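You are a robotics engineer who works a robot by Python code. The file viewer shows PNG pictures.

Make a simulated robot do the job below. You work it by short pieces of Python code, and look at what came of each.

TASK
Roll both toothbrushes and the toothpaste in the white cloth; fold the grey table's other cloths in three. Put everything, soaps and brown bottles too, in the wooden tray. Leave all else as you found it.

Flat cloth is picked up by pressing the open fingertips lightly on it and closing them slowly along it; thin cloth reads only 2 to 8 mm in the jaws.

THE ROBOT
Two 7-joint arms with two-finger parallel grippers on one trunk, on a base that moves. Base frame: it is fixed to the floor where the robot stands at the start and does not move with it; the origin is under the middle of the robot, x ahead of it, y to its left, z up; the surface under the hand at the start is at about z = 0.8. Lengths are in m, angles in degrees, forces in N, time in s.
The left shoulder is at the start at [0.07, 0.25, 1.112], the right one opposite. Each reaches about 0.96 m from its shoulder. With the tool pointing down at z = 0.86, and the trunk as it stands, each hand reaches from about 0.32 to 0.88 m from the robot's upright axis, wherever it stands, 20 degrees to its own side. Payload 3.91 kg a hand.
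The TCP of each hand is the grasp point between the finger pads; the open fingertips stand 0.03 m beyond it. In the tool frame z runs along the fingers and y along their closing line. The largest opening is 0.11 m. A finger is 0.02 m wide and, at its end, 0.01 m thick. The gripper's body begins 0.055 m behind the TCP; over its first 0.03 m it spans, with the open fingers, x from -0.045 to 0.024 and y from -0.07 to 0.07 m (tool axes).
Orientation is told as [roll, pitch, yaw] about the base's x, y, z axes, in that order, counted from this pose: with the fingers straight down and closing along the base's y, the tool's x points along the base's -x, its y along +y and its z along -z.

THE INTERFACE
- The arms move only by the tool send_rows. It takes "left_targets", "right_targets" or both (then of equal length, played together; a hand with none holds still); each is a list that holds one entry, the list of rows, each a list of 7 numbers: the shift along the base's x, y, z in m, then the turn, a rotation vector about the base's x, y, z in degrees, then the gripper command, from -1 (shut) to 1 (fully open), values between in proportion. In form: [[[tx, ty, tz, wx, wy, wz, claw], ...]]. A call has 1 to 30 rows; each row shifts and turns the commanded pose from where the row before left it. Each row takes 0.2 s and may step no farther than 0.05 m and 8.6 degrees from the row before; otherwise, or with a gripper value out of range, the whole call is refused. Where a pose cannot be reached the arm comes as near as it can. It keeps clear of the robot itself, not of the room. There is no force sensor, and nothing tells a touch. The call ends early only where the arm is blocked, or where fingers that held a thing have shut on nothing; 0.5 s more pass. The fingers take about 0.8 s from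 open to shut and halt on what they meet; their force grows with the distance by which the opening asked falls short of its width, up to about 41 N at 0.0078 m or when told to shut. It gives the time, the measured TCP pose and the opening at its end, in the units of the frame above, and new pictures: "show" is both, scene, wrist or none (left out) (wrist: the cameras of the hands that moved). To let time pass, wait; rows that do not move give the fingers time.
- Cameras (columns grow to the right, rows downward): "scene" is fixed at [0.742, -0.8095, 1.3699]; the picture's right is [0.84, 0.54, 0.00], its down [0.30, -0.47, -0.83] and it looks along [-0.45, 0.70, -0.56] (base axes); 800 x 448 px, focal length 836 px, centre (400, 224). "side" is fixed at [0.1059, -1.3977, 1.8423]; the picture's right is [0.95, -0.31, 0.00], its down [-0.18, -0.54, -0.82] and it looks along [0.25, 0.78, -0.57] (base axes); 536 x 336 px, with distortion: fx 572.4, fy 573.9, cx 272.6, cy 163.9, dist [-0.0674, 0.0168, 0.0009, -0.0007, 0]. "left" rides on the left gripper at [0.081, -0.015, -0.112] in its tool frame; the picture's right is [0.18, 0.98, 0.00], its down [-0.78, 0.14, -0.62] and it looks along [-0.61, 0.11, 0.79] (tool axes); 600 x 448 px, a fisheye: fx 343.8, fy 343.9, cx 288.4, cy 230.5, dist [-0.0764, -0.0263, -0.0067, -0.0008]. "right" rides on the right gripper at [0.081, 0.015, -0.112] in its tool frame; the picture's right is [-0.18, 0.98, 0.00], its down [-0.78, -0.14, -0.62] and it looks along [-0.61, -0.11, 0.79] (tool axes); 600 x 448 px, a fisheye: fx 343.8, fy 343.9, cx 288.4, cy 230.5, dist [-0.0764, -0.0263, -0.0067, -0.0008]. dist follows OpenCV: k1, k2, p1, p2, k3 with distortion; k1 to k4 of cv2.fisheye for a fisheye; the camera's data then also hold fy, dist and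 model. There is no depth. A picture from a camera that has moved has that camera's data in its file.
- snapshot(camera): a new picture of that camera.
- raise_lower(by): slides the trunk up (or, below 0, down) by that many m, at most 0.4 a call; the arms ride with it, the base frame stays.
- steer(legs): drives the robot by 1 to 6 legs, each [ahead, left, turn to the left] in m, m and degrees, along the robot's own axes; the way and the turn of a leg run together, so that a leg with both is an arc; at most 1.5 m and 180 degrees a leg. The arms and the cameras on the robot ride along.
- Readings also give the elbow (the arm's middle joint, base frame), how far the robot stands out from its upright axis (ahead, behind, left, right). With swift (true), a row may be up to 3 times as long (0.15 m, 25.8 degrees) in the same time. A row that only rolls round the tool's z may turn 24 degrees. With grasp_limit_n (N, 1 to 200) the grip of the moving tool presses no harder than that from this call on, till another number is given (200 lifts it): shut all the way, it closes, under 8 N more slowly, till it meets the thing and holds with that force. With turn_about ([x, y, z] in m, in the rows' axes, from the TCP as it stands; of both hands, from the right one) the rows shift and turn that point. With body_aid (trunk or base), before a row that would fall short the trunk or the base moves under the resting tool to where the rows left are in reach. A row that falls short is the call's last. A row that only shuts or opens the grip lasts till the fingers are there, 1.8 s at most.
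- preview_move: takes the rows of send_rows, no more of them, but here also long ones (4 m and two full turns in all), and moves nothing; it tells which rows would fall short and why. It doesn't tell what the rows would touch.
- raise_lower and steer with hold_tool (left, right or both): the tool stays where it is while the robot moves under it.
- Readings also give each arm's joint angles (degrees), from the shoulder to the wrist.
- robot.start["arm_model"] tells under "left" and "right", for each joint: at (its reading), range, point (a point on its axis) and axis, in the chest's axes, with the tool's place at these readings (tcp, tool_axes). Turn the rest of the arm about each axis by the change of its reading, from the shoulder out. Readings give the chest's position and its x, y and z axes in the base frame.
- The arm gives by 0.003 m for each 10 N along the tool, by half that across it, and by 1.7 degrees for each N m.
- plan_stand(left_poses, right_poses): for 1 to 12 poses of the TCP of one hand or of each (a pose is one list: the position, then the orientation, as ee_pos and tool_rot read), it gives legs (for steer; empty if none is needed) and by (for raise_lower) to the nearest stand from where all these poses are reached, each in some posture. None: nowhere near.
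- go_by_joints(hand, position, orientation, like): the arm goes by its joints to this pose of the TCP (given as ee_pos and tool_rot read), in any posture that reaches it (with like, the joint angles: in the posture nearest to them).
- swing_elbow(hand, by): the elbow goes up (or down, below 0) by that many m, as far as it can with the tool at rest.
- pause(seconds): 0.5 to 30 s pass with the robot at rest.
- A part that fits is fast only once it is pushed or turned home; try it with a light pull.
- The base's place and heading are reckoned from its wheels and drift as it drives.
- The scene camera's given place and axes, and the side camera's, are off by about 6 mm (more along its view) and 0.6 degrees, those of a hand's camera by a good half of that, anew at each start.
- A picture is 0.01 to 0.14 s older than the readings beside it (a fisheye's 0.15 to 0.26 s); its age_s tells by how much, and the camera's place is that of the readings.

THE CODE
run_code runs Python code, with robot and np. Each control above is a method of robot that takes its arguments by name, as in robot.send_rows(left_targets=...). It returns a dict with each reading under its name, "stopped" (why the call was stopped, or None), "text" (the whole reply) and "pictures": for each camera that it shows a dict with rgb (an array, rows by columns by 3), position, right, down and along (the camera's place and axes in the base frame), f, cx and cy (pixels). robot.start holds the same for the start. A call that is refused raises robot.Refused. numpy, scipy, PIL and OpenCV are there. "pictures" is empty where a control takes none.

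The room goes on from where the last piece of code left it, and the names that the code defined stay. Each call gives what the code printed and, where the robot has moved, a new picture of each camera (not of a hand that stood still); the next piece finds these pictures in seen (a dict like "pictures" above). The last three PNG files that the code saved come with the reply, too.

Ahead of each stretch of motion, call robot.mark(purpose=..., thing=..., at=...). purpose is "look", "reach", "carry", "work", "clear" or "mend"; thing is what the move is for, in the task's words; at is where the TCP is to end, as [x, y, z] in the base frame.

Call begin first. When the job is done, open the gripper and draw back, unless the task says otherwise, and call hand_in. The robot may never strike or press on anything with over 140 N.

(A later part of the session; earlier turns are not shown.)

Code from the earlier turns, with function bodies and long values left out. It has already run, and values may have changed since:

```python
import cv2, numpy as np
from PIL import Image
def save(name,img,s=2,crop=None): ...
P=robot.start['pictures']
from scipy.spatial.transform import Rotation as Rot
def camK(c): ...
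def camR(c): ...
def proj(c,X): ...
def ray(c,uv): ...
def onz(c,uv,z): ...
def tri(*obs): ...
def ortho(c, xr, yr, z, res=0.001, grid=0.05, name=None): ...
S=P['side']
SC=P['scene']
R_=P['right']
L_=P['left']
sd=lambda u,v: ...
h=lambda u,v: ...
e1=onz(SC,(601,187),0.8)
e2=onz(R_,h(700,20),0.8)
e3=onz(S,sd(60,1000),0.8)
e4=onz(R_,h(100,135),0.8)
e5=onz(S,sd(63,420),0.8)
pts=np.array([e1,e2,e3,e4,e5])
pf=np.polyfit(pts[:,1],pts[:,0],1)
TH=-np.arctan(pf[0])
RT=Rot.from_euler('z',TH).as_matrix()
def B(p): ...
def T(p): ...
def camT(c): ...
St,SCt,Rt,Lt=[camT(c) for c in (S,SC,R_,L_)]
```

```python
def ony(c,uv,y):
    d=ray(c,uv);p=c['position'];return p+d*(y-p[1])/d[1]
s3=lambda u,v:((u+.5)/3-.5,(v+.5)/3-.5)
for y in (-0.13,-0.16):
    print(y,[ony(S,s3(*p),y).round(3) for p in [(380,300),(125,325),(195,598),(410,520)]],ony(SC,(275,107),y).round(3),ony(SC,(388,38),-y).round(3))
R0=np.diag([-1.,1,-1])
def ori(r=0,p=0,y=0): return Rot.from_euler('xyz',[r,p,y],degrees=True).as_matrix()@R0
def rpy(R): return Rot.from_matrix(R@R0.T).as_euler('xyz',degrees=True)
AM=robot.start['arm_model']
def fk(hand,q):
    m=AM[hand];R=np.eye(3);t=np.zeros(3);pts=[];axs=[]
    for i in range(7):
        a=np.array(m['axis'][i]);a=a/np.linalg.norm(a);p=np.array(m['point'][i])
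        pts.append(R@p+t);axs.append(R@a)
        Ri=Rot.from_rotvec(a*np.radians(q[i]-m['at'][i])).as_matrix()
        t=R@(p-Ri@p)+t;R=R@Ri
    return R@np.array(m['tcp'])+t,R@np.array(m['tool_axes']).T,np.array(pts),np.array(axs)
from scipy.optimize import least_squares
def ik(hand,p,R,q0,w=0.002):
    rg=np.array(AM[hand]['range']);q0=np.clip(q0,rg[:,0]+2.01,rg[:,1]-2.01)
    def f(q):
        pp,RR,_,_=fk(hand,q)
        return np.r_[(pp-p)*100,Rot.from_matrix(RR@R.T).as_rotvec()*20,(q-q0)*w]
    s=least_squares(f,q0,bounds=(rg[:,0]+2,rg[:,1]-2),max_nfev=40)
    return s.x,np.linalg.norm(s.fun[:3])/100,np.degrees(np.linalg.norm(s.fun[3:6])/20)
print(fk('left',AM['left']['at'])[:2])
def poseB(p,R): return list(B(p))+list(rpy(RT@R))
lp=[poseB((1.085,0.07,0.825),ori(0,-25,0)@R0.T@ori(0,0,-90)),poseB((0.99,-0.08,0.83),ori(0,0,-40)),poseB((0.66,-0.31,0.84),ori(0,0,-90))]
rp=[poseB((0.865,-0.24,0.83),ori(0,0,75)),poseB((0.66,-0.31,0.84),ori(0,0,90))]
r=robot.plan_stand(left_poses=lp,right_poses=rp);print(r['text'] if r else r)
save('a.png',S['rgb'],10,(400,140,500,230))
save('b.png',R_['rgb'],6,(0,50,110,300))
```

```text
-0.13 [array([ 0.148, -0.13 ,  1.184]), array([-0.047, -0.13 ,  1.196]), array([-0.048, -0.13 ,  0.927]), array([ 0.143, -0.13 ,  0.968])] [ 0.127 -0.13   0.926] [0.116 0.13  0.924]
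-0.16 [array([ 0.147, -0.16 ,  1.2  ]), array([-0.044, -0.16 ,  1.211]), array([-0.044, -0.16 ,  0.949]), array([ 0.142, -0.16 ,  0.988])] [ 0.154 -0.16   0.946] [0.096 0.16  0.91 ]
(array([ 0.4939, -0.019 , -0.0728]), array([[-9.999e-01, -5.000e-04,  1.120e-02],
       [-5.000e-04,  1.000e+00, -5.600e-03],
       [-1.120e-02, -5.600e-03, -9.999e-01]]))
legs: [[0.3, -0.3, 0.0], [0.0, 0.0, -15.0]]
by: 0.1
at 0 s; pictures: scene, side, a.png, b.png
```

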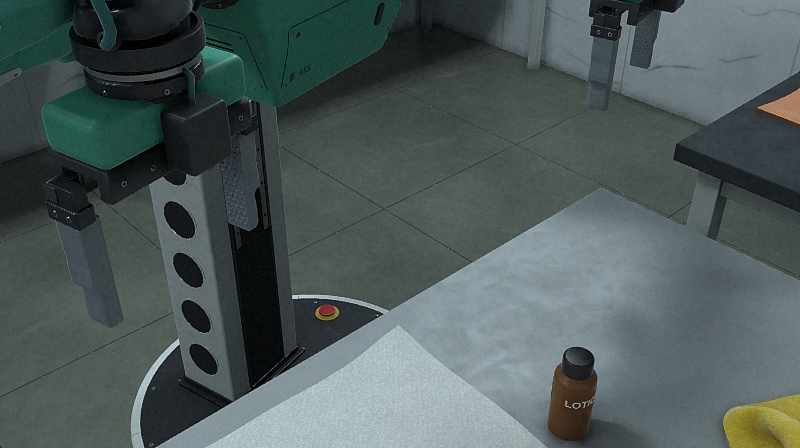

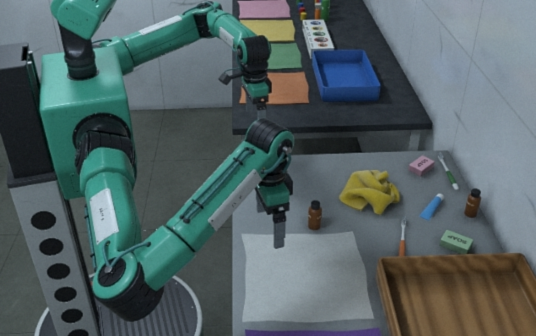

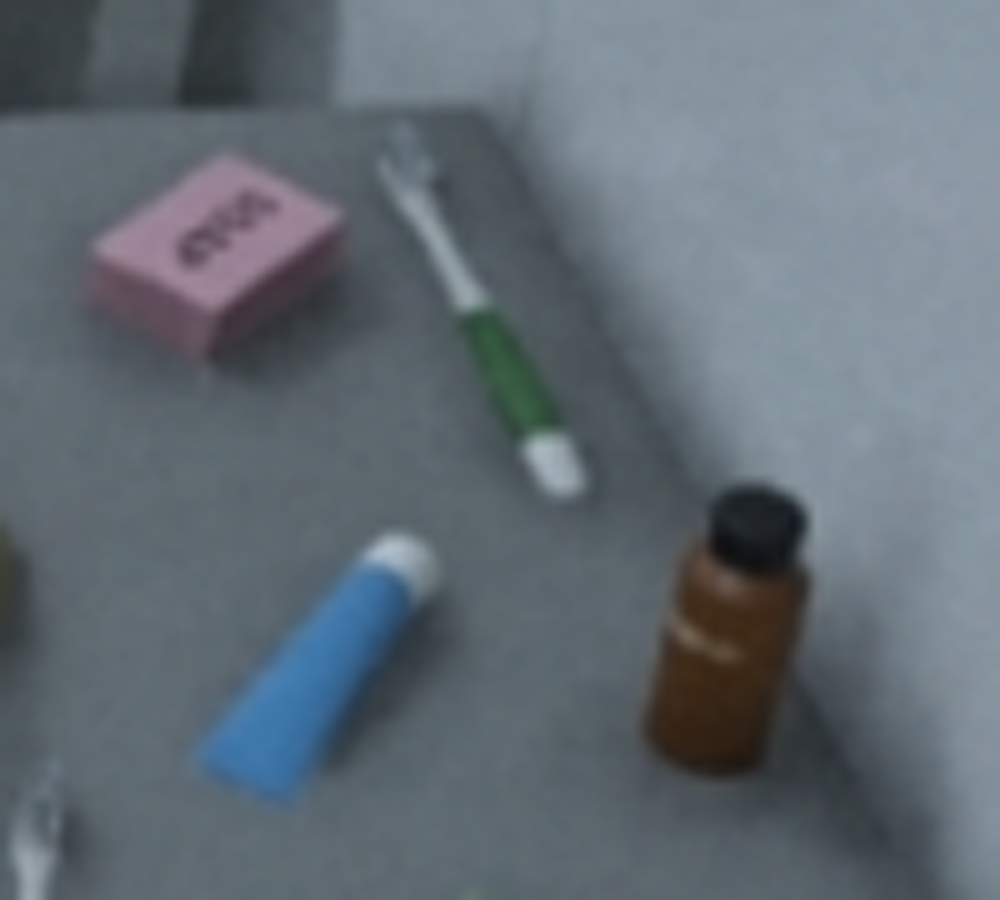

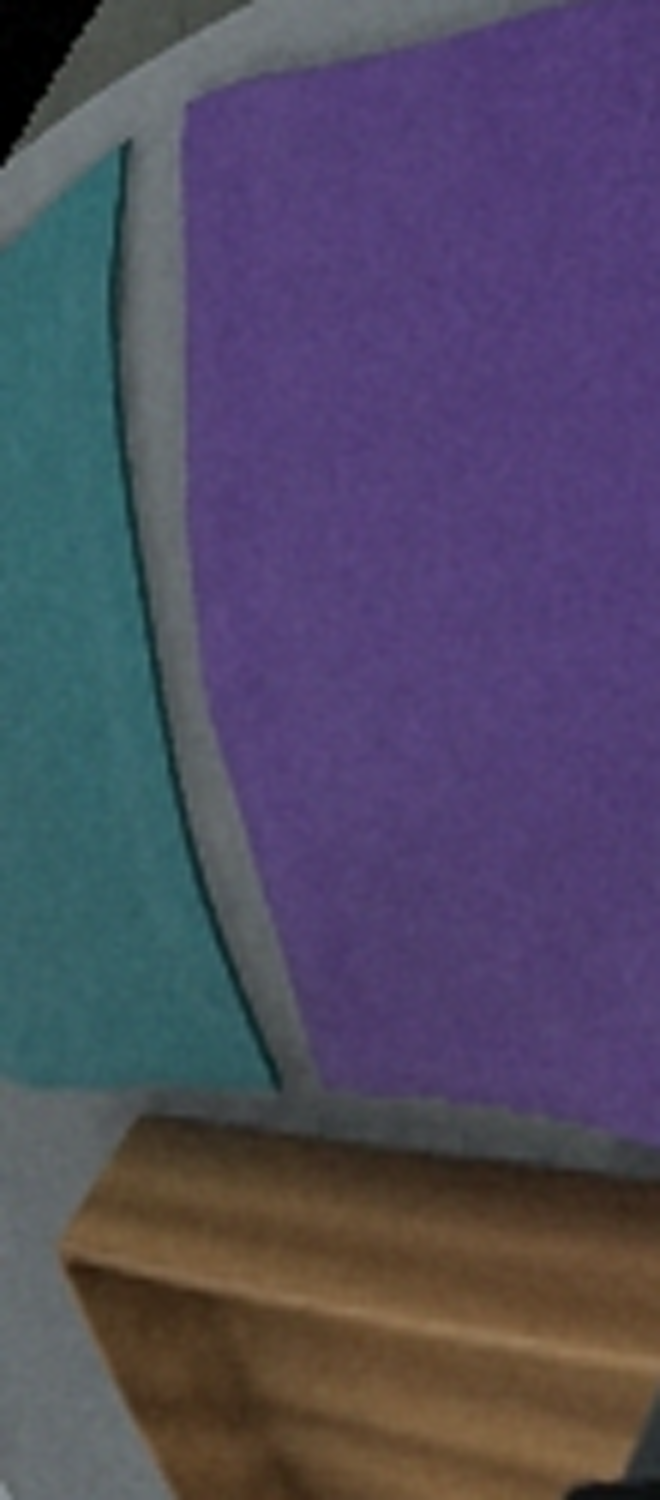

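```python
def Rv(deg): return Rot.from_euler('y',deg,degrees=True).as_matrix()   # +: wrist leans away from robot
def Ru(deg): return Rot.from_euler('x',deg,degrees=True).as_matrix()   # +: wrist leans to the right (-v)
def tool(yaw,lean=0,side=0): return Rv(lean)@Ru(side)@ori(0,0,yaw)
def tcp_from_tip(tip,R,d=0.03): return np.asarray(tip,float)-R[:,2]*d
def test(hand,stand,tip,R,q0):
    p=tcp_from_tip(tip,R)-np.array(stand)
    q,e,a=ik(hand,p,R,np.array(q0,float),w=0.004)
    pts=fk(hand,q)[2]
    print(hand,np.round(tip,2),'q',q.round(0),'err %.3f %.1f'%(e,a),'elbow',(pts[3]+stand).round(2))
    return q
qL=[50,50,-50,80,100,-90,0]; qR=[50,50,50,80,100,-90,0]
print(fk('left',qL)[0],rpy(fk('left',qL)[1]));print(fk('right',qR)[0],rpy(fk('right',qR)[1]))
for z0 in (1.11,1.2):
    print('z0',z0)
    A=(0.28,-0.15,z0)
    test('left',A,(1.065,0.06,0.801),tool(-90,-5),qL)
    test('left',A,(0.99,-0.08,0.801),tool(-40),qL)
    test('left',A,(0.66,-0.31,0.81),tool(-90),qL)
    test('right',A,(0.865,-0.24,0.801),tool(75),qR)
    test('right',A,(0.66,-0.31,0.81),tool(90),qR)
    Bs=(0.02,-0.315,z0)
    for ln in (35,0,-60):
        test('left',Bs,(0.6,-0.24,0.81),tool(-90,ln),qL)
        test('right',Bs,(0.6,-0.39,0.81),tool(90,ln),qR)
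```

```text
[ 0.60170893  0.32941542 -0.30948543] [-35.32579654  -2.59390354 -20.62112991]
[ 0.43689645 -0.70653626  0.20316031] [126.11865954 -51.80592103 -85.61101971]
z0 1.11
left [1.06 0.06 0.8 ] q [ 76.  21. -74.  53.  70. -86. -60.] err 0.000 0.0 elbow [0.72 0.23 1.02]
left [ 0.99 -0.08  0.8 ] q [ 73.  14. -72.  64.  69. -94.   7.] err 0.000 0.0 elbow [0.72 0.18 1.  ]
left [ 0.66 -0.31  0.81] q [  67.   -5.  -83.  100.   68. -103.   11.] err 0.000 0.0 elbow [0.71 0.05 0.96]
right [ 0.86 -0.24  0.8 ] q [  52.   19.  -51.   95.   54. -113.  -19.] err 0.000 0.0 elbow [ 0.66 -0.52  0.89]
right [ 0.66 -0.31  0.81] q [  44.   40.  -56.  135.   66. -113.  -11.] err 0.000 0.0 elbow [ 0.58 -0.64  0.89]
left [ 0.6  -0.24  0.81] q [  72.   15.  -77.   64.   98. -113.  -37.] err 0.000 0.0 elbow [0.46 0.02 1.  ]
right [ 0.6  -0.39  0.81] q [  72.   15.  -77.   64.   98. -113.  -37.] err 0.000 0.0 elbow [ 0.46 -0.65  1.  ]
left [ 0.6  -0.24  0.81] q [ 68.  25. -73.  95.  71. -99. -24.] err 0.000 0.0 elbow [0.43 0.09 0.98]
right [ 0.6  -0.39  0.81] q [  54.   18.  -53.   95.   56. -113.  -32.] err 0.000 0.0 elbow [ 0.41 -0.68  0.9 ]
left [ 0.6  -0.24  0.81] q [ 57.  32. -87. 121.  -2. -89.  -2.] err 0.000 0.0 elbow [0.38 0.13 0.92]
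right [ 0.6  -0.39  0.81] q [ 27.  23. -55. 121. -15. -85. -32.] err 0.000 0.0 elbow [ 0.27 -0.7   0.78]
z0 1.2
left [1.06 0.06 0.8 ] q [ 70.  18. -76.  47.  69. -78. -63.] err 0.000 0.0 elbow [0.71 0.21 1.07]
left [ 0.99 -0.08  0.8 ] q [ 67.  12. -75.  58.  65. -87.   4.] err 0.000 0.0 elbow [0.71 0.16 1.05]
left [ 0.66 -0.31  0.81] q [ 59.  -3. -88.  96.  59. -97.   7.] err 0.000 0.0 elbow [0.69 0.06 1.  ]
right [ 0.86 -0.24  0.8 ] q [  43.   17.  -49.   90.   44. -107.  -26.] err 0.000 0.0 elbow [ 0.62 -0.5   0.93]
right [ 0.66 -0.31  0.81] q [  25.   36.  -48.  129.   46. -112.  -25.] err 0.000 0.0 elbow [ 0.5  -0.62  0.9 ]
left [ 0.6  -0.24  0.81] q [  64.   11.  -73.   57.   87. -111.  -44.] err 0.000 0.0 elbow [ 0.44 -0.    1.03]
right [ 0.6  -0.39  0.81] q [  61.   11.  -68.   57.   82. -113.  -44.] err 0.000 0.0 elbow [ 0.44 -0.62  1.02]
left [ 0.6  -0.24  0.81] q [ 62.  24. -77.  91.  65. -91. -26.] err 0.000 0.0 elbow [0.42 0.08 1.03]
right [ 0.6  -0.39  0.81] q [  45.   17.  -52.   91.   46. -107.  -38.] err 0.000 0.0 elbow [ 0.37 -0.67  0.94]
left [ 0.6  -0.24  0.81] q [ 49.  31. -91. 112. -11. -82.   2.] err 0.000 0.0 elbow [0.36 0.12 0.97]
right [ 0.6  -0.39  0.81] q [ 19.  23. -55. 113. -23. -73. -27.] err 0.000 0.0 elbow [ 0.22 -0.7   0.85]
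at 0 s; pictures: none, as the robot has not moved
```

```python
from scipy.interpolate import PchipInterpolator
from scipy.spatial.transform import RotationSpline, Slerp
last=robot.start; CMD={}; GRIP={'left':1.0,'right':1.0}
def meas(hand,r=None):
    r=r or last
    return T(r[hand+'_ee_pos']),RT.T@ori(*r[hand+'_tool_rot'])
def tipof(p,R): return p+R[:,2]*0.03
def sync(hands=('left','right')):
    for hd in hands: CMD[hd]=meas(hd)
def stand(r=None):
    r=r or last; x,y,hd=r['robot x, y, heading']; p=T([x,y,0]); return np.array([p[0],p[1],hd-np.degrees(TH)])
def status(r=None):
    r=r or last
    print('t',r['t'],'stopped',r['stopped'],'stand',stand(r).round(3),'chest z',r['chest position'][2])
    for hd in ('left','right'):
        p,R=meas(hd,r); s=' %s tip %s rpy %s w %.4f q %s elb %s'%(hd,tipof(p,R).round(4),rpy(R).round(1),r[hd+'_width'],np.round(r[hd+'_joint angles']).astype(int),T(r[hd+'_elbow']).round(2))
        if hd in CMD: s+=' meas-cmd %s %.1f'%((p-CMD[hd][0]).round(4),np.degrees(Rot.from_matrix(R@CMD[hd][1].T).magnitude()))
        print(s)
def mark(purpose,thing,tip,R=None):
    p=np.asarray(tip,float)+(np.array([0,0,0.03]) if R is None else -R[:,2]*0.03)
    robot.mark(purpose=purpose,thing=thing,at=[float(a) for a in B(p).round(4)])
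def drive(u,v,hdg=0,**kw):
    global last
    s=stand(); th=np.radians(hdg-s[2]); a=np.radians(s[2])
    d=np.array([[np.cos(a),np.sin(a)],[-np.sin(a),np.cos(a)]])@np.array([u-s[0],v-s[1]])
    if abs(th)>1e-3:
        V=np.array([[np.sin(th),-(1-np.cos(th))],[1-np.cos(th),np.sin(th)]])/th; d=np.linalg.solve(V,d)
    last=robot.steer(legs=[[float(d[0]),float(d[1]),float(np.degrees(th))]],**kw); sync(); status()
sync()
# approach poses, in the robot's own axes (they ride along with the drive)
pl=np.array([0.64,0.22,1.01]); Rl=tool(-90,-8); pr=np.array([0.56,-0.10,1.01]); Rr=tool(75)
ch=np.array(last['chest position'])
ql,e,a=ik('left',pl-ch,Rl,np.array([90,25,-90,85,90,-90,-40.]));print(ql.round(),e,a,fk('left',ql)[2][3]+ch)
qr,e,a=ik('right',pr-ch,Rr,np.array([90,25,-90,85,90,-90,-40.]));print(qr.round(),e,a,fk('right',qr)[2][3]+ch)
for hd,q1 in (('left',ql),('right',qr)):
    q0=np.array(last[hd+'_joint angles'])
    print(hd,[ (fk(hd,q0+(q1-q0)*s)[0]+ch).round(2).tolist() for s in np.linspace(0,1,7)])
```

```text
[ 97.  42. -87.  95.  89. -93. -37.] 1.7394680989417835e-06 0.00041872224252216577 [0.37886185 0.50234081 1.14863053]
[ 98.  31. -87. 101.  98. -95.  -4.] 3.4520217981826773e-06 0.001282669806302352 [ 0.41871402 -0.44042303  1.16201501]
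left [[0.5, -0.02, 1.04], [0.46, -0.1, 1.09], [0.5, -0.13, 1.19], [0.63, -0.09, 1.24], [0.74, 0.02, 1.19], [0.74, 0.13, 1.08], [0.64, 0.22, 1.01]]
right [[0.38, -0.52, 1.07], [0.4, -0.5, 1.01], [0.45, -0.44, 0.97], [0.5, -0.35, 0.96], [0.53, -0.24, 0.97], [0.55, -0.15, 0.99], [0.56, -0.1, 1.01]]
at 0 s; pictures: none, as the robot has not moved
```

```python
robot.mark(purpose='reach',thing='green toothbrush',at=pl.tolist())
last=robot.go_by_joints(hand='left',position=pl.tolist(),orientation=rpy(Rl).tolist(),like=ql.tolist()); sync(); status()
robot.mark(purpose='reach',thing='orange toothbrush',at=pr.tolist())
last=robot.go_by_joints(hand='right',position=pr.tolist(),orientation=rpy(Rr).tolist(),like=qr.tolist()); sync(); status()
mark('reach','toothbrushes',(0.91,0.04,0.98))
drive(0.27,-0.18)
```

```text
t 5.5 stopped None stand [ 3.0000e-03 -1.0000e-03  1.4628e+01] chest z 1.1115
 left tip [0.5697 0.373  0.9804] rpy [  8.1   0.2 -75.7] w 0.1100 q [ 97  42 -87  96  89 -93 -37] elb [0.24 0.58 1.15] meas-cmd [0. 0. 0.] 0.0
 right tip [ 0.5009 -0.4053  1.0319] rpy [ 0.5  0.2 14.6] w 0.1100 q [ -24   86   50  118  100 -115   27] elb [ 0.23 -0.61  1.09] meas-cmd [0. 0. 0.] 0.0
t 11.4 stopped None stand [ 3.0000e-03 -1.0000e-03  1.4628e+01] chest z 1.1117
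 left tip [0.5696 0.3739 0.9799] rpy [  8.    0.1 -75.7] w 0.1100 q [ 97  42 -86  96  89 -93 -37] elb [0.24 0.58 1.15] meas-cmd [0. 0. 0.] 0.0
 right tip [0.5677 0.0413 0.9796] rpy [ 0.  -0.2 89.4] w 0.1100 q [ 96  32 -85 102  97 -97  -4] elb [ 0.52 -0.33  1.15] meas-cmd [0. 0. 0.] 0.0
t 13.9 stopped None stand [ 0.265 -0.177  0.528] chest z 1.1116
 left tip [0.9062 0.0477 0.9796] rpy [  8.    0.1 -89.5] w 0.1100 q [ 97  42 -86  96  89 -93 -37] elb [0.64 0.33 1.15] meas-cmd [0. 0. 0.] 0.0
 right tip [ 0.8246 -0.2741  0.9797] rpy [ 0.1 -0.1 75.6] w 0.1100 q [ 96  31 -85 102  97 -97  -4] elb [ 0.69 -0.62  1.15] meas-cmd [0. 0. 0.] 0.0
at 14 s; pictures: scene, right, left, side
```

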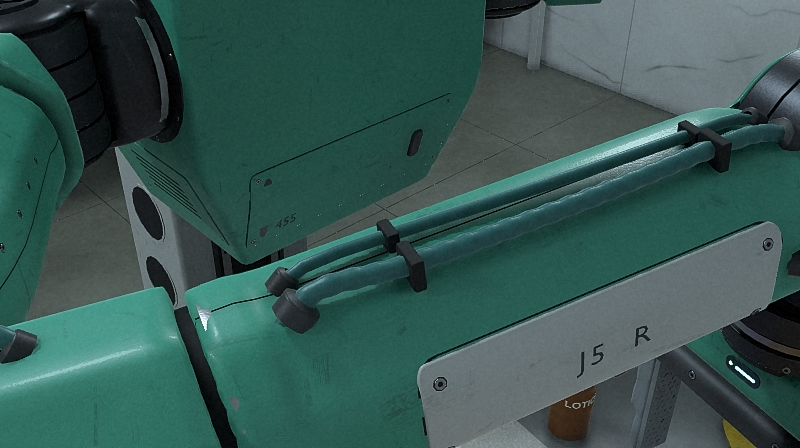

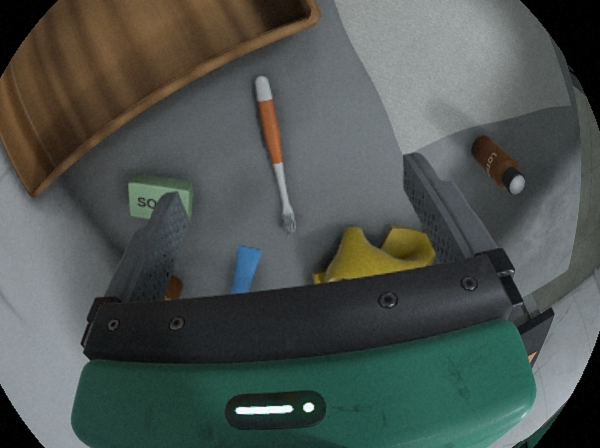

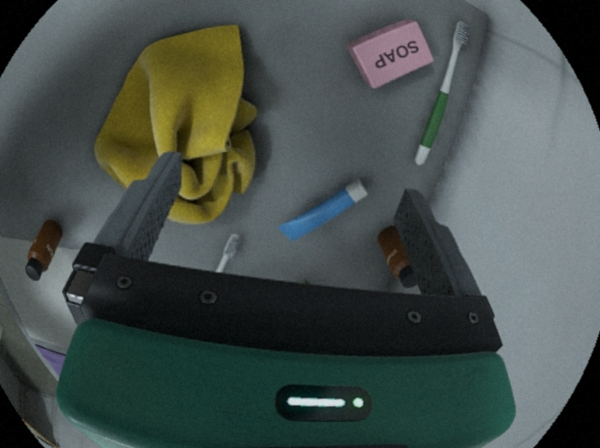

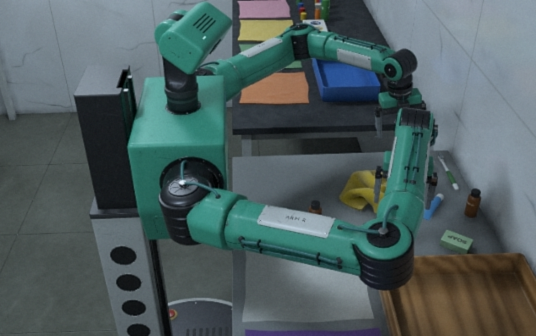

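```python
def snap(cam,n=1):
    cs=[robot.snapshot(camera=cam)['pictures'][cam] for i in range(n)]
    c=dict(cs[-1]); c['rgb']=np.mean([k['rgb'].astype(float) for k in cs],0).round().astype(np.uint8)
    return camT(c)
L1=camT(seen['left']);R1=camT(seen['right'])
ortho(L1,(0.70,1.2),(-0.22,0.26),0.807,res=0.0005,name='o1.png')
ortho(R1,(0.60,1.15),(-0.45,0.05),0.807,res=0.0005,name='o2.png')
save('a.png',L1['rgb'],5,(260,0,520,280))
```

```text
at 14 s; pictures: o1.png, o2.png, a.png
```

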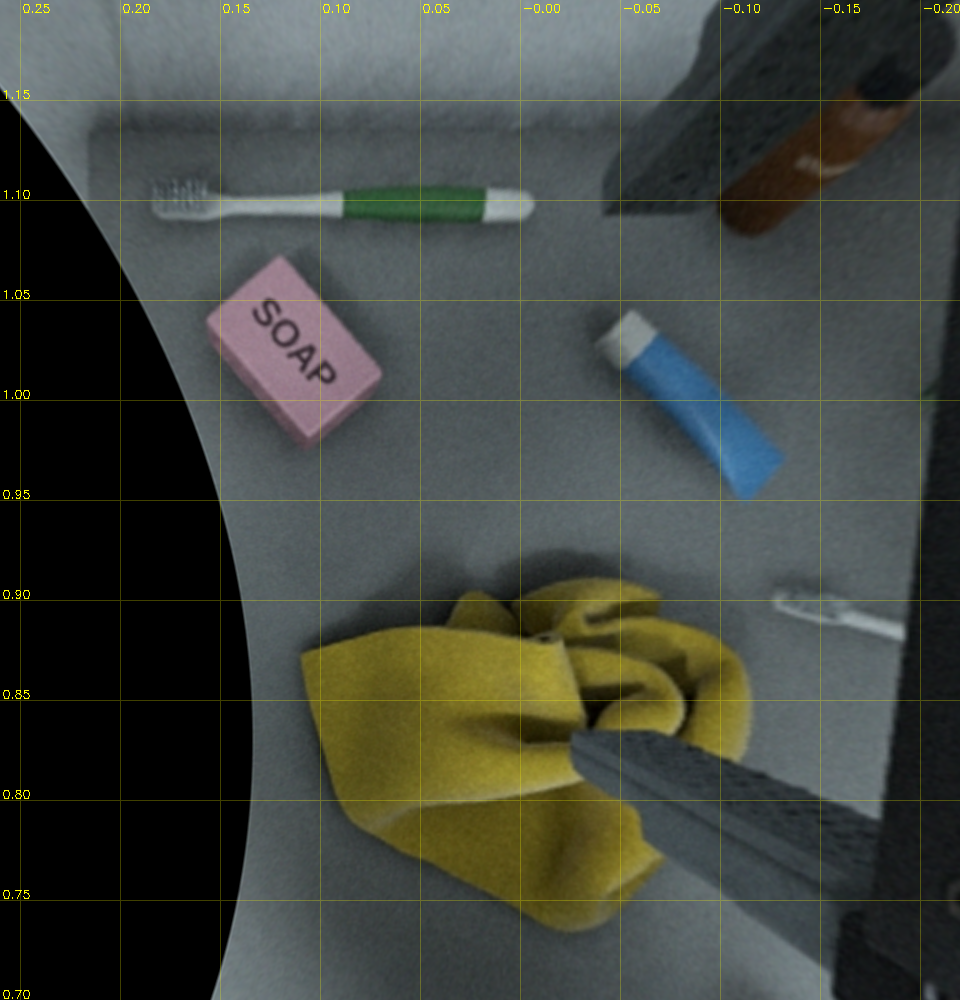

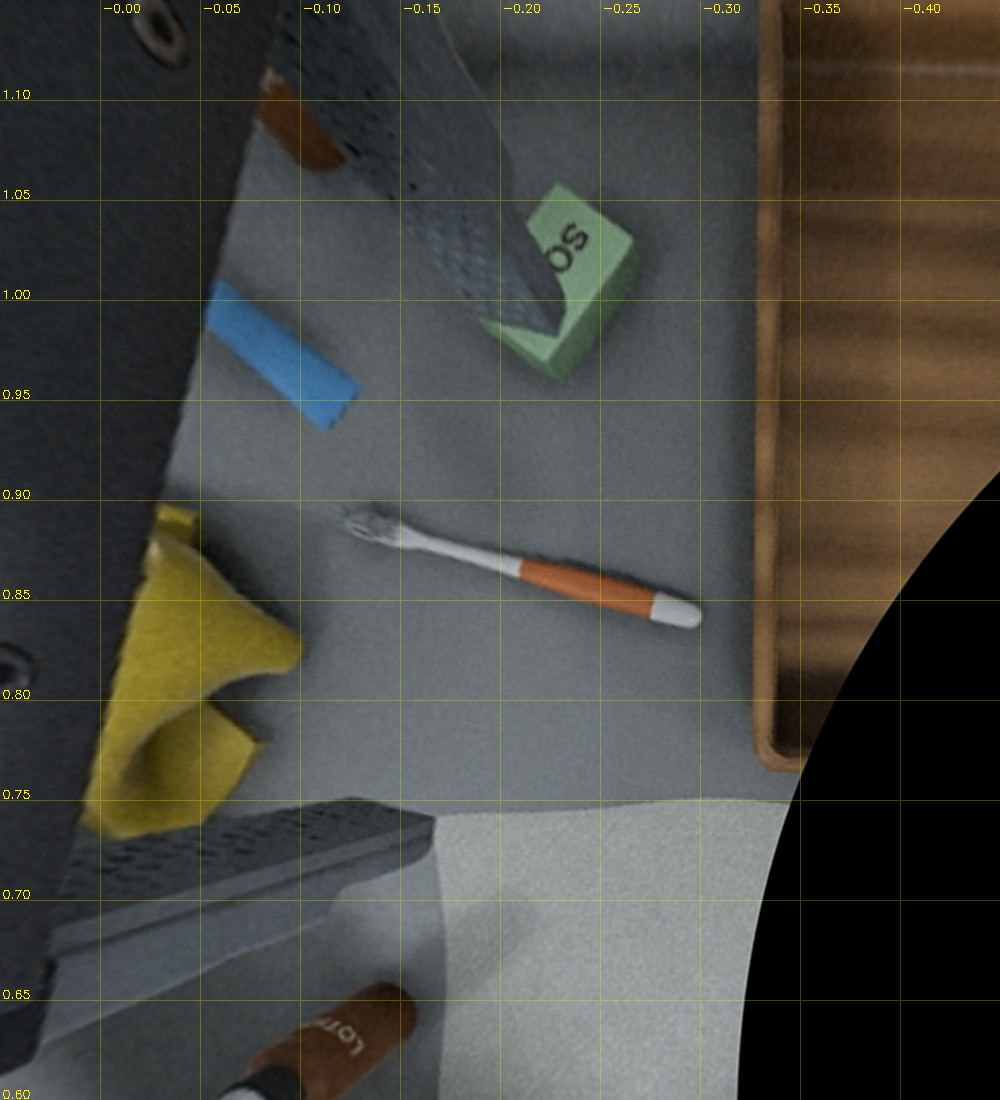

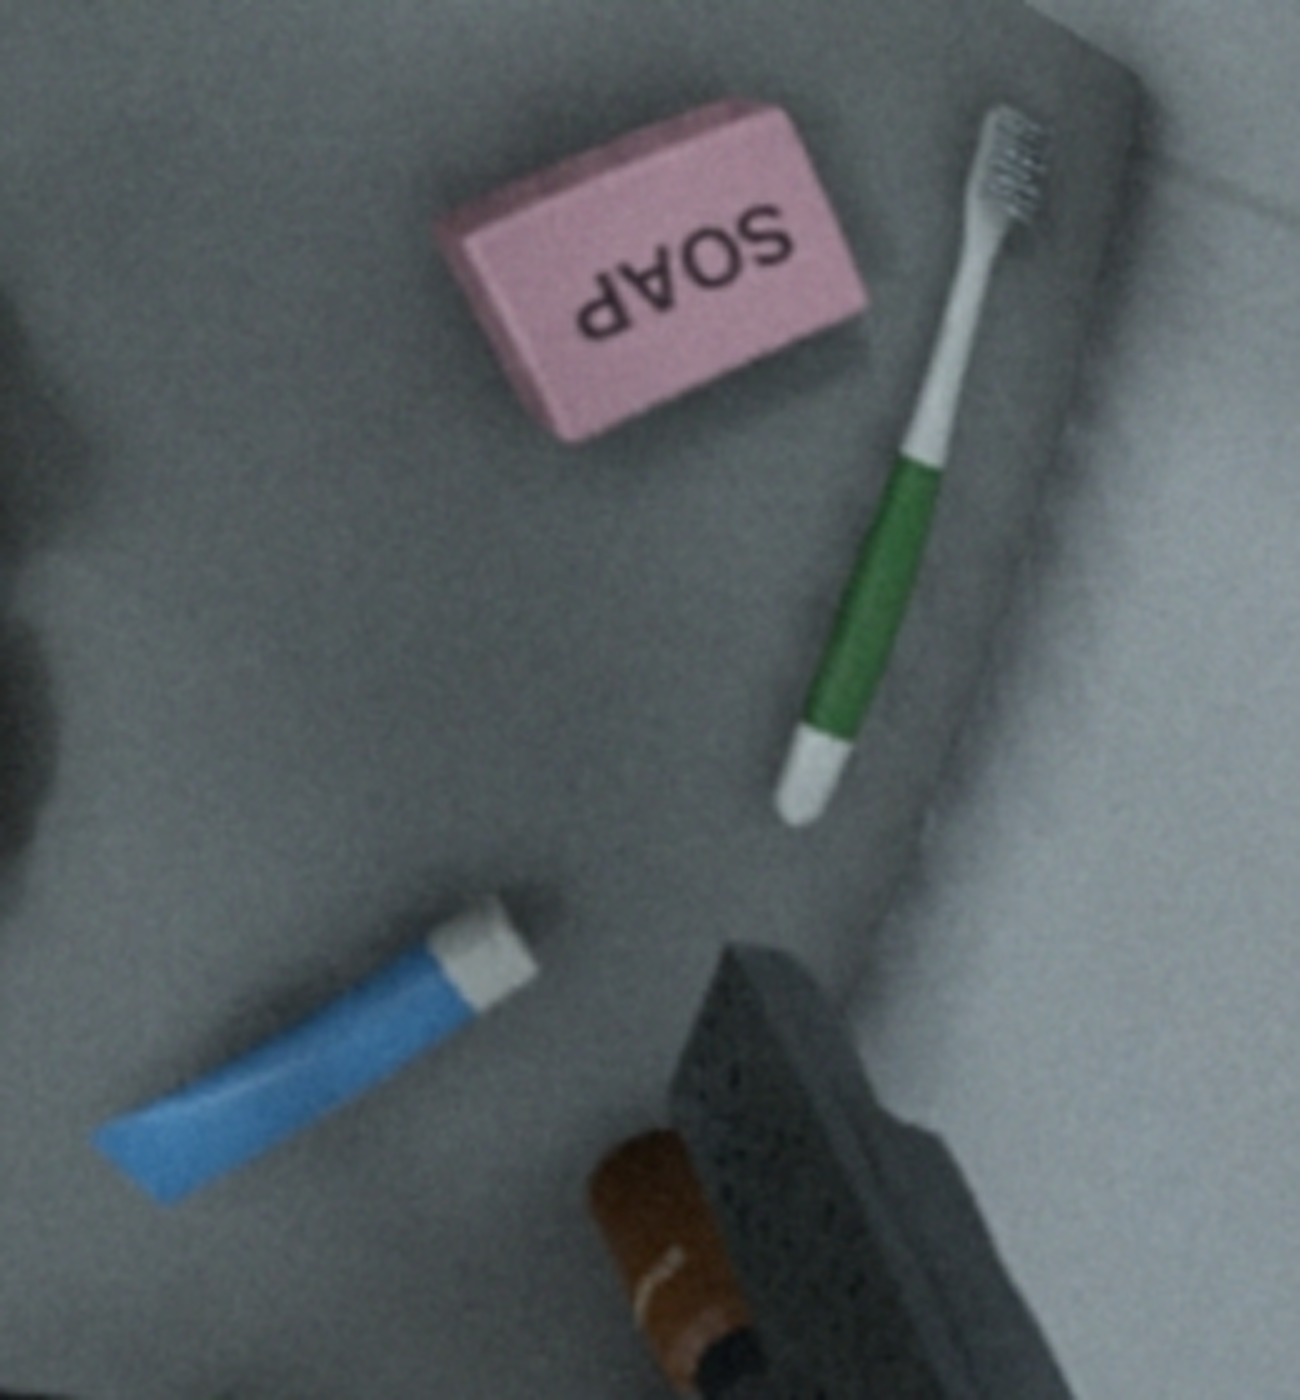

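```python
def toolcam(c,hand,r=None):
    p,R=meas(hand,r); d=dict(c); d['position']=R.T@(c['position']-p)
    for k in ['right','down','along']: d[k]=R.T@c[k]
    return d
L1=snap('left',6);R1=snap('right',6)
TC={'left':toolcam(L1,'left'),'right':toolcam(R1,'right')}
def overlay(c,pts,name,crop,s=8,lines=None,gain=1.6):
    im=cv2.resize(np.clip(c['rgb'][crop[1]:crop[3],crop[0]:crop[2]].astype(float)*gain,0,255).astype(np.uint8),None,fx=s,fy=s,interpolation=cv2.INTER_CUBIC)
    if len(pts):
        uv=(proj(c,pts)+.5-np.array(crop[:2]))*s-.5
        for i,(u,v) in enumerate(uv):
            cv2.circle(im,(int(round(u)),int(round(v))),3,(255,0,0),-1);cv2.putText(im,str(i),(int(u)+4,int(v)-4),0,0.45,(255,255,0),1)
    if name: Image.fromarray(im).save(name)
    return im
fp=[(sx*0.01,sy*yy,0.03) for sy in (-1,1) for yy in (0.055,0.065) for sx in (1,-1)]
for hd in TC:
    print(hd,TC[hd]['position'].round(4),proj(TC[hd],fp).round(1).tolist())
    a=overlay(TC[hd],fp,None,(120,140,210,270));b=overlay(TC[hd],fp,None,(380,140,470,270))
    Image.fromarray(np.hstack([a,b])).save(hd+'.png')
```

```text
left [ 0.0814 -0.0146 -0.113 ] [[176.9, 149.5], [176.3, 185.1], [157.8, 147.6], [158.2, 182.9], [399.1, 184.8], [386.5, 216.5], [416.0, 188.5], [402.9, 219.4]]
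right [ 0.0804  0.015  -0.1109] [[175.2, 185.8], [188.1, 217.8], [158.2, 189.5], [171.6, 220.7], [400.2, 149.9], [400.8, 186.0], [419.6, 148.0], [419.2, 183.7]]
at 14 s; pictures: left.png, right.png
```

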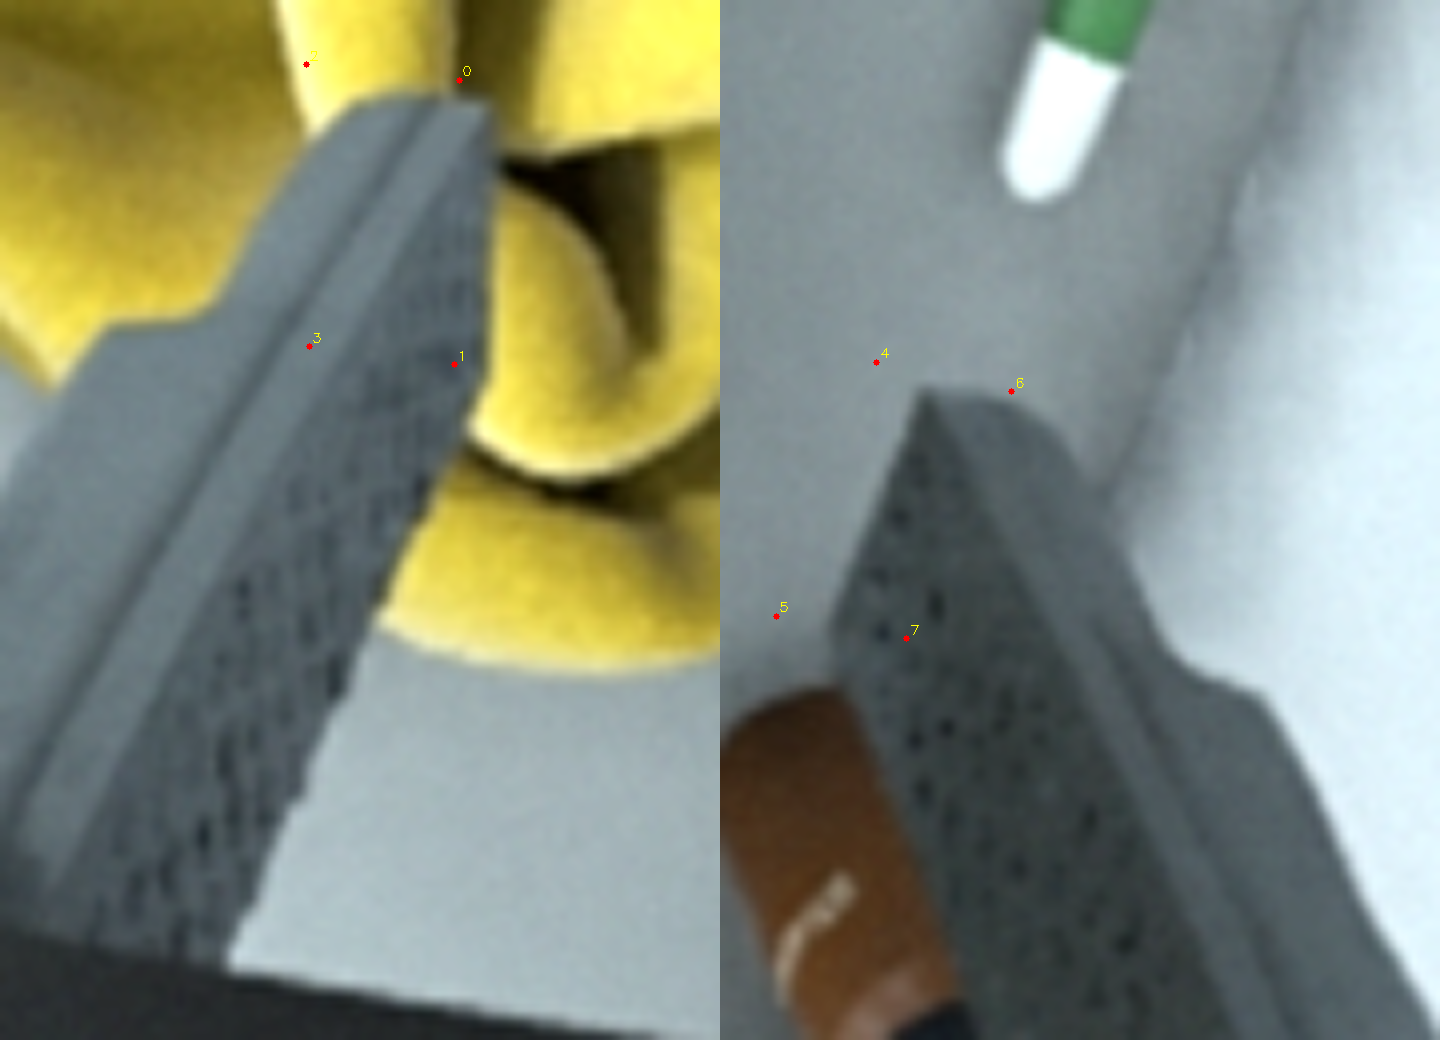

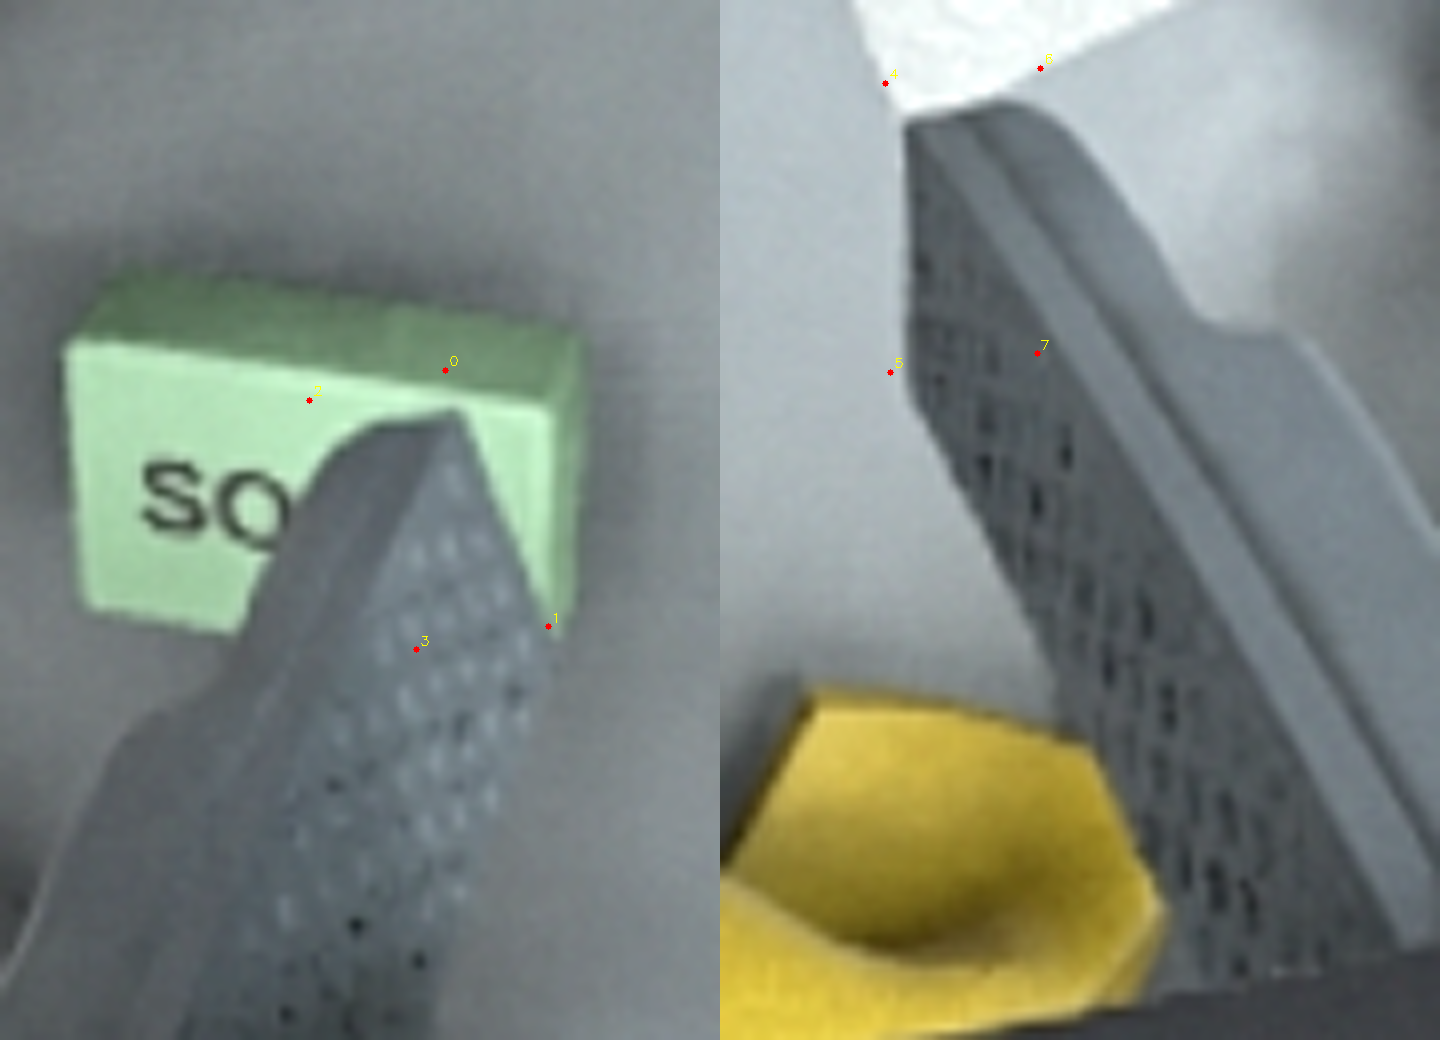

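```python
def px(u,v):
    return (120+(u+.5)/8-.5,140+(v+.5)/8-.5) if u<720 else (380+(u-720+.5)/8-.5,140+(v+.5)/8-.5)
OBS={'left':[px(490,104),px(486,385),px(924,386),px(829,635)],'right':[px(460,407),px(556,655),px(903,121),px(911,398)]}
F4=np.array([fp[0],fp[1],fp[4],fp[5]])
COR={}
def corr_tool(c,x):
    d=dict(c);d['position']=c['position']+x[:3];Rc=Rot.from_rotvec(x[3:]).as_matrix()
    for k in ['right','down','along']: d[k]=Rc@c[k]
    return d
for hd in TC:
    f=lambda x: np.r_[(proj(corr_tool(TC[hd],x),F4)-np.array(OBS[hd])).ravel()/0.5,x[:3]/0.002,x[3:]/np.radians(0.25)]
    s=least_squares(f,np.zeros(6),x_scale=0.001);COR[hd]=corr_tool(TC[hd],s.x)
    print(hd,s.x[:3].round(4),np.degrees(s.x[3:]).round(2),s.fun[:8].round(1))
def hcam(hand,n=4):
    # corrected hand camera in the table frame, robot at rest
    c=snap(hand,n); p,R=meas(hand); d=dict(c); k0=COR[hand]
    d['position']=p+R@k0['position']
    for k in ['right','down','along']: d[k]=R@k0[k]
    return d
L1=hcam('left');R1=hcam('right')
a5=lambda u,v:(260+(u+.5)/5-.5,(v+.5)/5-.5)
for n,p,z in [('g end',(795,822),0.806),('g band0',(828,732),0.807),('g band1',(923,462),0.807),('g head',(1002,108),0.805),('corner',(1141,85),0.8),('tube cap',(515,933),0.811),('tube tail',(130,1170),0.803),('soap c',(870,303),0.826),('soap b',(782,108),0.826),('soap a',(465,240),0.826),('soap d',(567,441),0.826)]:
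    print(n,onz(L1,a5(*p),z).round(4))
for n,p in [('o end',(261,77)),('o b0',(265,101)),('o b1',(277,163)),('o head',(291,232))]: print(n,onz(R1,p,0.807).round(4))
print('tail R',onz(R1,(251,247.5),0.803).round(4),'o head L',onz(L1,(235,235),0.81).round(4))
# gripper body extents seen in the left camera
def onx(c,uv,x):
    d=ray(c,uv);p=c['position'];return p+d*(x-p[0])/d[0]
for n,p in dict(railL=(262,640),railR=(1212,742),greenL=(205,810),greenL2=(142,990),greenR=(1265,905),greenR2=(1290,1030),carL=(190,665)).items():
    print(n,onx(COR['left'],h(*p),0.024).round(4))
print(tri((L1,a5(828,732)),(St,(400+54*0+ (540+.5)/10-.5,140+(435+.5)/10-.5))))
```

```text
left [-0.0001 -0.0023  0.0023] [ 0.07 -0.01  0.24] [ 0.4 -1.   0.1  0.8  0.7 -0.6 -1.3  0.7]
right [ 0.0015 -0.0007  0.0015] [-0.02  0.02  0.06] [-0.7 -1.1  1.2  0.9  0.3 -1.3 -0.8  1.4]
g end [ 1.0941 -0.0063  0.806 ]
g band0 [1.0932 0.0182 0.807 ]
g band1 [1.0942 0.0883 0.807 ]
g head [1.0921 0.1818 0.805 ]
corner [1.1369 0.2136 0.8   ]
tube cap [ 1.0297 -0.0431  0.811 ]
tube tail [ 0.9574 -0.1233  0.803 ]
soap c [1.0567 0.1203 0.826 ]
soap b [1.0267 0.1545 0.826 ]
soap a [0.972  0.1071 0.826 ]
soap d [1.001  0.0729 0.826 ]
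o end [ 0.8405 -0.3008  0.807 ]
o b0 [ 0.8478 -0.2774  0.807 ]
o b1 [ 0.8663 -0.2124  0.807 ]
o head [ 0.8903 -0.1255  0.807 ]
tail R [ 0.9458 -0.1211  0.803 ] o head L [ 0.8966 -0.124   0.81  ]
railL [ 0.024  -0.0525 -0.0565]
railR [ 0.024   0.0529 -0.055 ]
greenL [ 0.024  -0.0504 -0.0774]
greenL2 [ 0.024  -0.051  -0.0966]
greenR [ 0.024   0.0513 -0.0792]
greenR2 [ 0.024   0.0502 -0.096 ]
carL [ 0.024  -0.0592 -0.0618]
(array([1.0896, 0.0193, 0.8092]), array([0.0016, 0.0016]))
at 14 s; pictures: none, as the robot has not moved
```

```python
from scipy.interpolate import CubicHermiteSpline
WID={'left':0.11,'right':0.11}
def sample(hand,wps,k=1.0):
    # wps: (tip, R, width, rows); None keeps the former value
    p,R=CMD[hand]; tips=[tipof(p,R)];Rs=[R];ws=[WID[hand]];ts=[0]
    for tip,Rn,w,n in wps:
        tips.append(tips[-1] if tip is None else np.asarray(tip,float));Rs.append(Rs[-1] if Rn is None else Rn);ws.append(ws[-1] if w is None else w);ts.append(ts[-1]+n)
    ts=np.array(ts,float);Rm=Rs[len(Rs)//2]
    Y=np.array([np.r_[t,Rot.from_matrix(r@Rm.T).as_rotvec()] for t,r in zip(tips,Rs)])
    if len(ts)>2: D=PchipInterpolator(ts,Y).derivative()(ts)
    else: D=np.zeros_like(Y)
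    D[0]=0.5*(Y[1]-Y[0])/(ts[1]-ts[0]);D[-1]=0.3*(Y[-1]-Y[-2])/(ts[-1]-ts[-2])
    sp=CubicHermiteSpline(ts,Y,D);out=[]
    for t in np.arange(1,int(round(ts[-1]))+1):
        y=sp(t);Rn=Rot.from_rotvec(y[3:]).as_matrix()@Rm
        out.append((y[:3]-Rn[:,2]*0.03,Rn,float(np.interp(t,ts,ws))))
    return out
def torows(hand,S_):
    p,R=CMD[hand];rows=[]
    for pn,Rn,w in S_:
        d=B(pn-p);rv=B(Rot.from_matrix(Rn@R.T).as_rotvec(degrees=True))
        assert np.linalg.norm(d)<=0.0499 and np.linalg.norm(rv)<=8.59,(hand,len(rows),np.linalg.norm(d),np.linalg.norm(rv))
        rows.append([float(a) for a in d]+[float(a) for a in rv]+[float(np.clip(w/0.055-1,-1,1))]);p,R=pn,Rn
    return rows
def go(left=None,right=None,dry=False,quiet=False,**kw):
    global last
    Ss={hd:sample(hd,w) for hd,w in (('left',left),('right',right)) if w}
    n=max(len(s) for s in Ss.values())
    for hd in Ss: Ss[hd]+= [Ss[hd][-1]]*(n-len(Ss[hd]))
    rows={hd:torows(hd,Ss[hd]) for hd in Ss}
    if dry:
        r=robot.preview_move(**{hd+'_targets':[rows[hd][:30]] for hd in rows});print(r['text']);return r
    for i in range(0,n,30):
        last=robot.send_rows(**{hd+'_targets':[rows[hd][i:i+30]] for hd in rows},**kw)
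        j=min(n,i+30)-1
        for hd in Ss: CMD[hd]=Ss[hd][j][:2];WID[hd]=Ss[hd][j][2]
        if last['stopped']:
            print('STOPPED',last['text']);status();sync(Ss.keys());return False
    if not quiet: status()
    return True
RgL=tool(-90,-6);RgR=tool(74)
gL=np.array([1.083,0.058,0.804]);gR=np.array([0.860,-0.234,0.801])
lw=[((1.04,0.056,0.92),RgL,0.06,5),((1.076,0.058,0.85),RgL,0.05,3)]
rw=[((0.86,-0.234,0.85),RgR,0.045,8)]
go(lw,rw,dry=True)
mark('reach','toothbrushes',gL)
go(lw,rw)
L2=hcam('left');R2=hcam('right')
save('a.png',L2['rgb'],2.5);save('b.png',R2['rgb'],2.5)
```

```text
every row is in reach
t 16.6 stopped None stand [ 0.265 -0.177  0.528] chest z 1.1114
 left tip [1.0757 0.0574 0.8506] rpy [  6.1   0.  -89.8] w 0.0502 q [ 86  22 -88  49  84 -82 -63] elb [0.71 0.21 1.09] meas-cmd [-0.0003 -0.0006  0.0006] 0.2
 right tip [ 0.8596 -0.2337  0.8499] rpy [ 0.3  0.1 74.1] w 0.0450 q [ 86  25 -91  94  86 -88  -4] elb [ 0.71 -0.57  1.09] meas-cmd [-0.0002  0.0003 -0.0001] 0.3
at 17 s; pictures: scene, right, left, side, a.png, b.png
```

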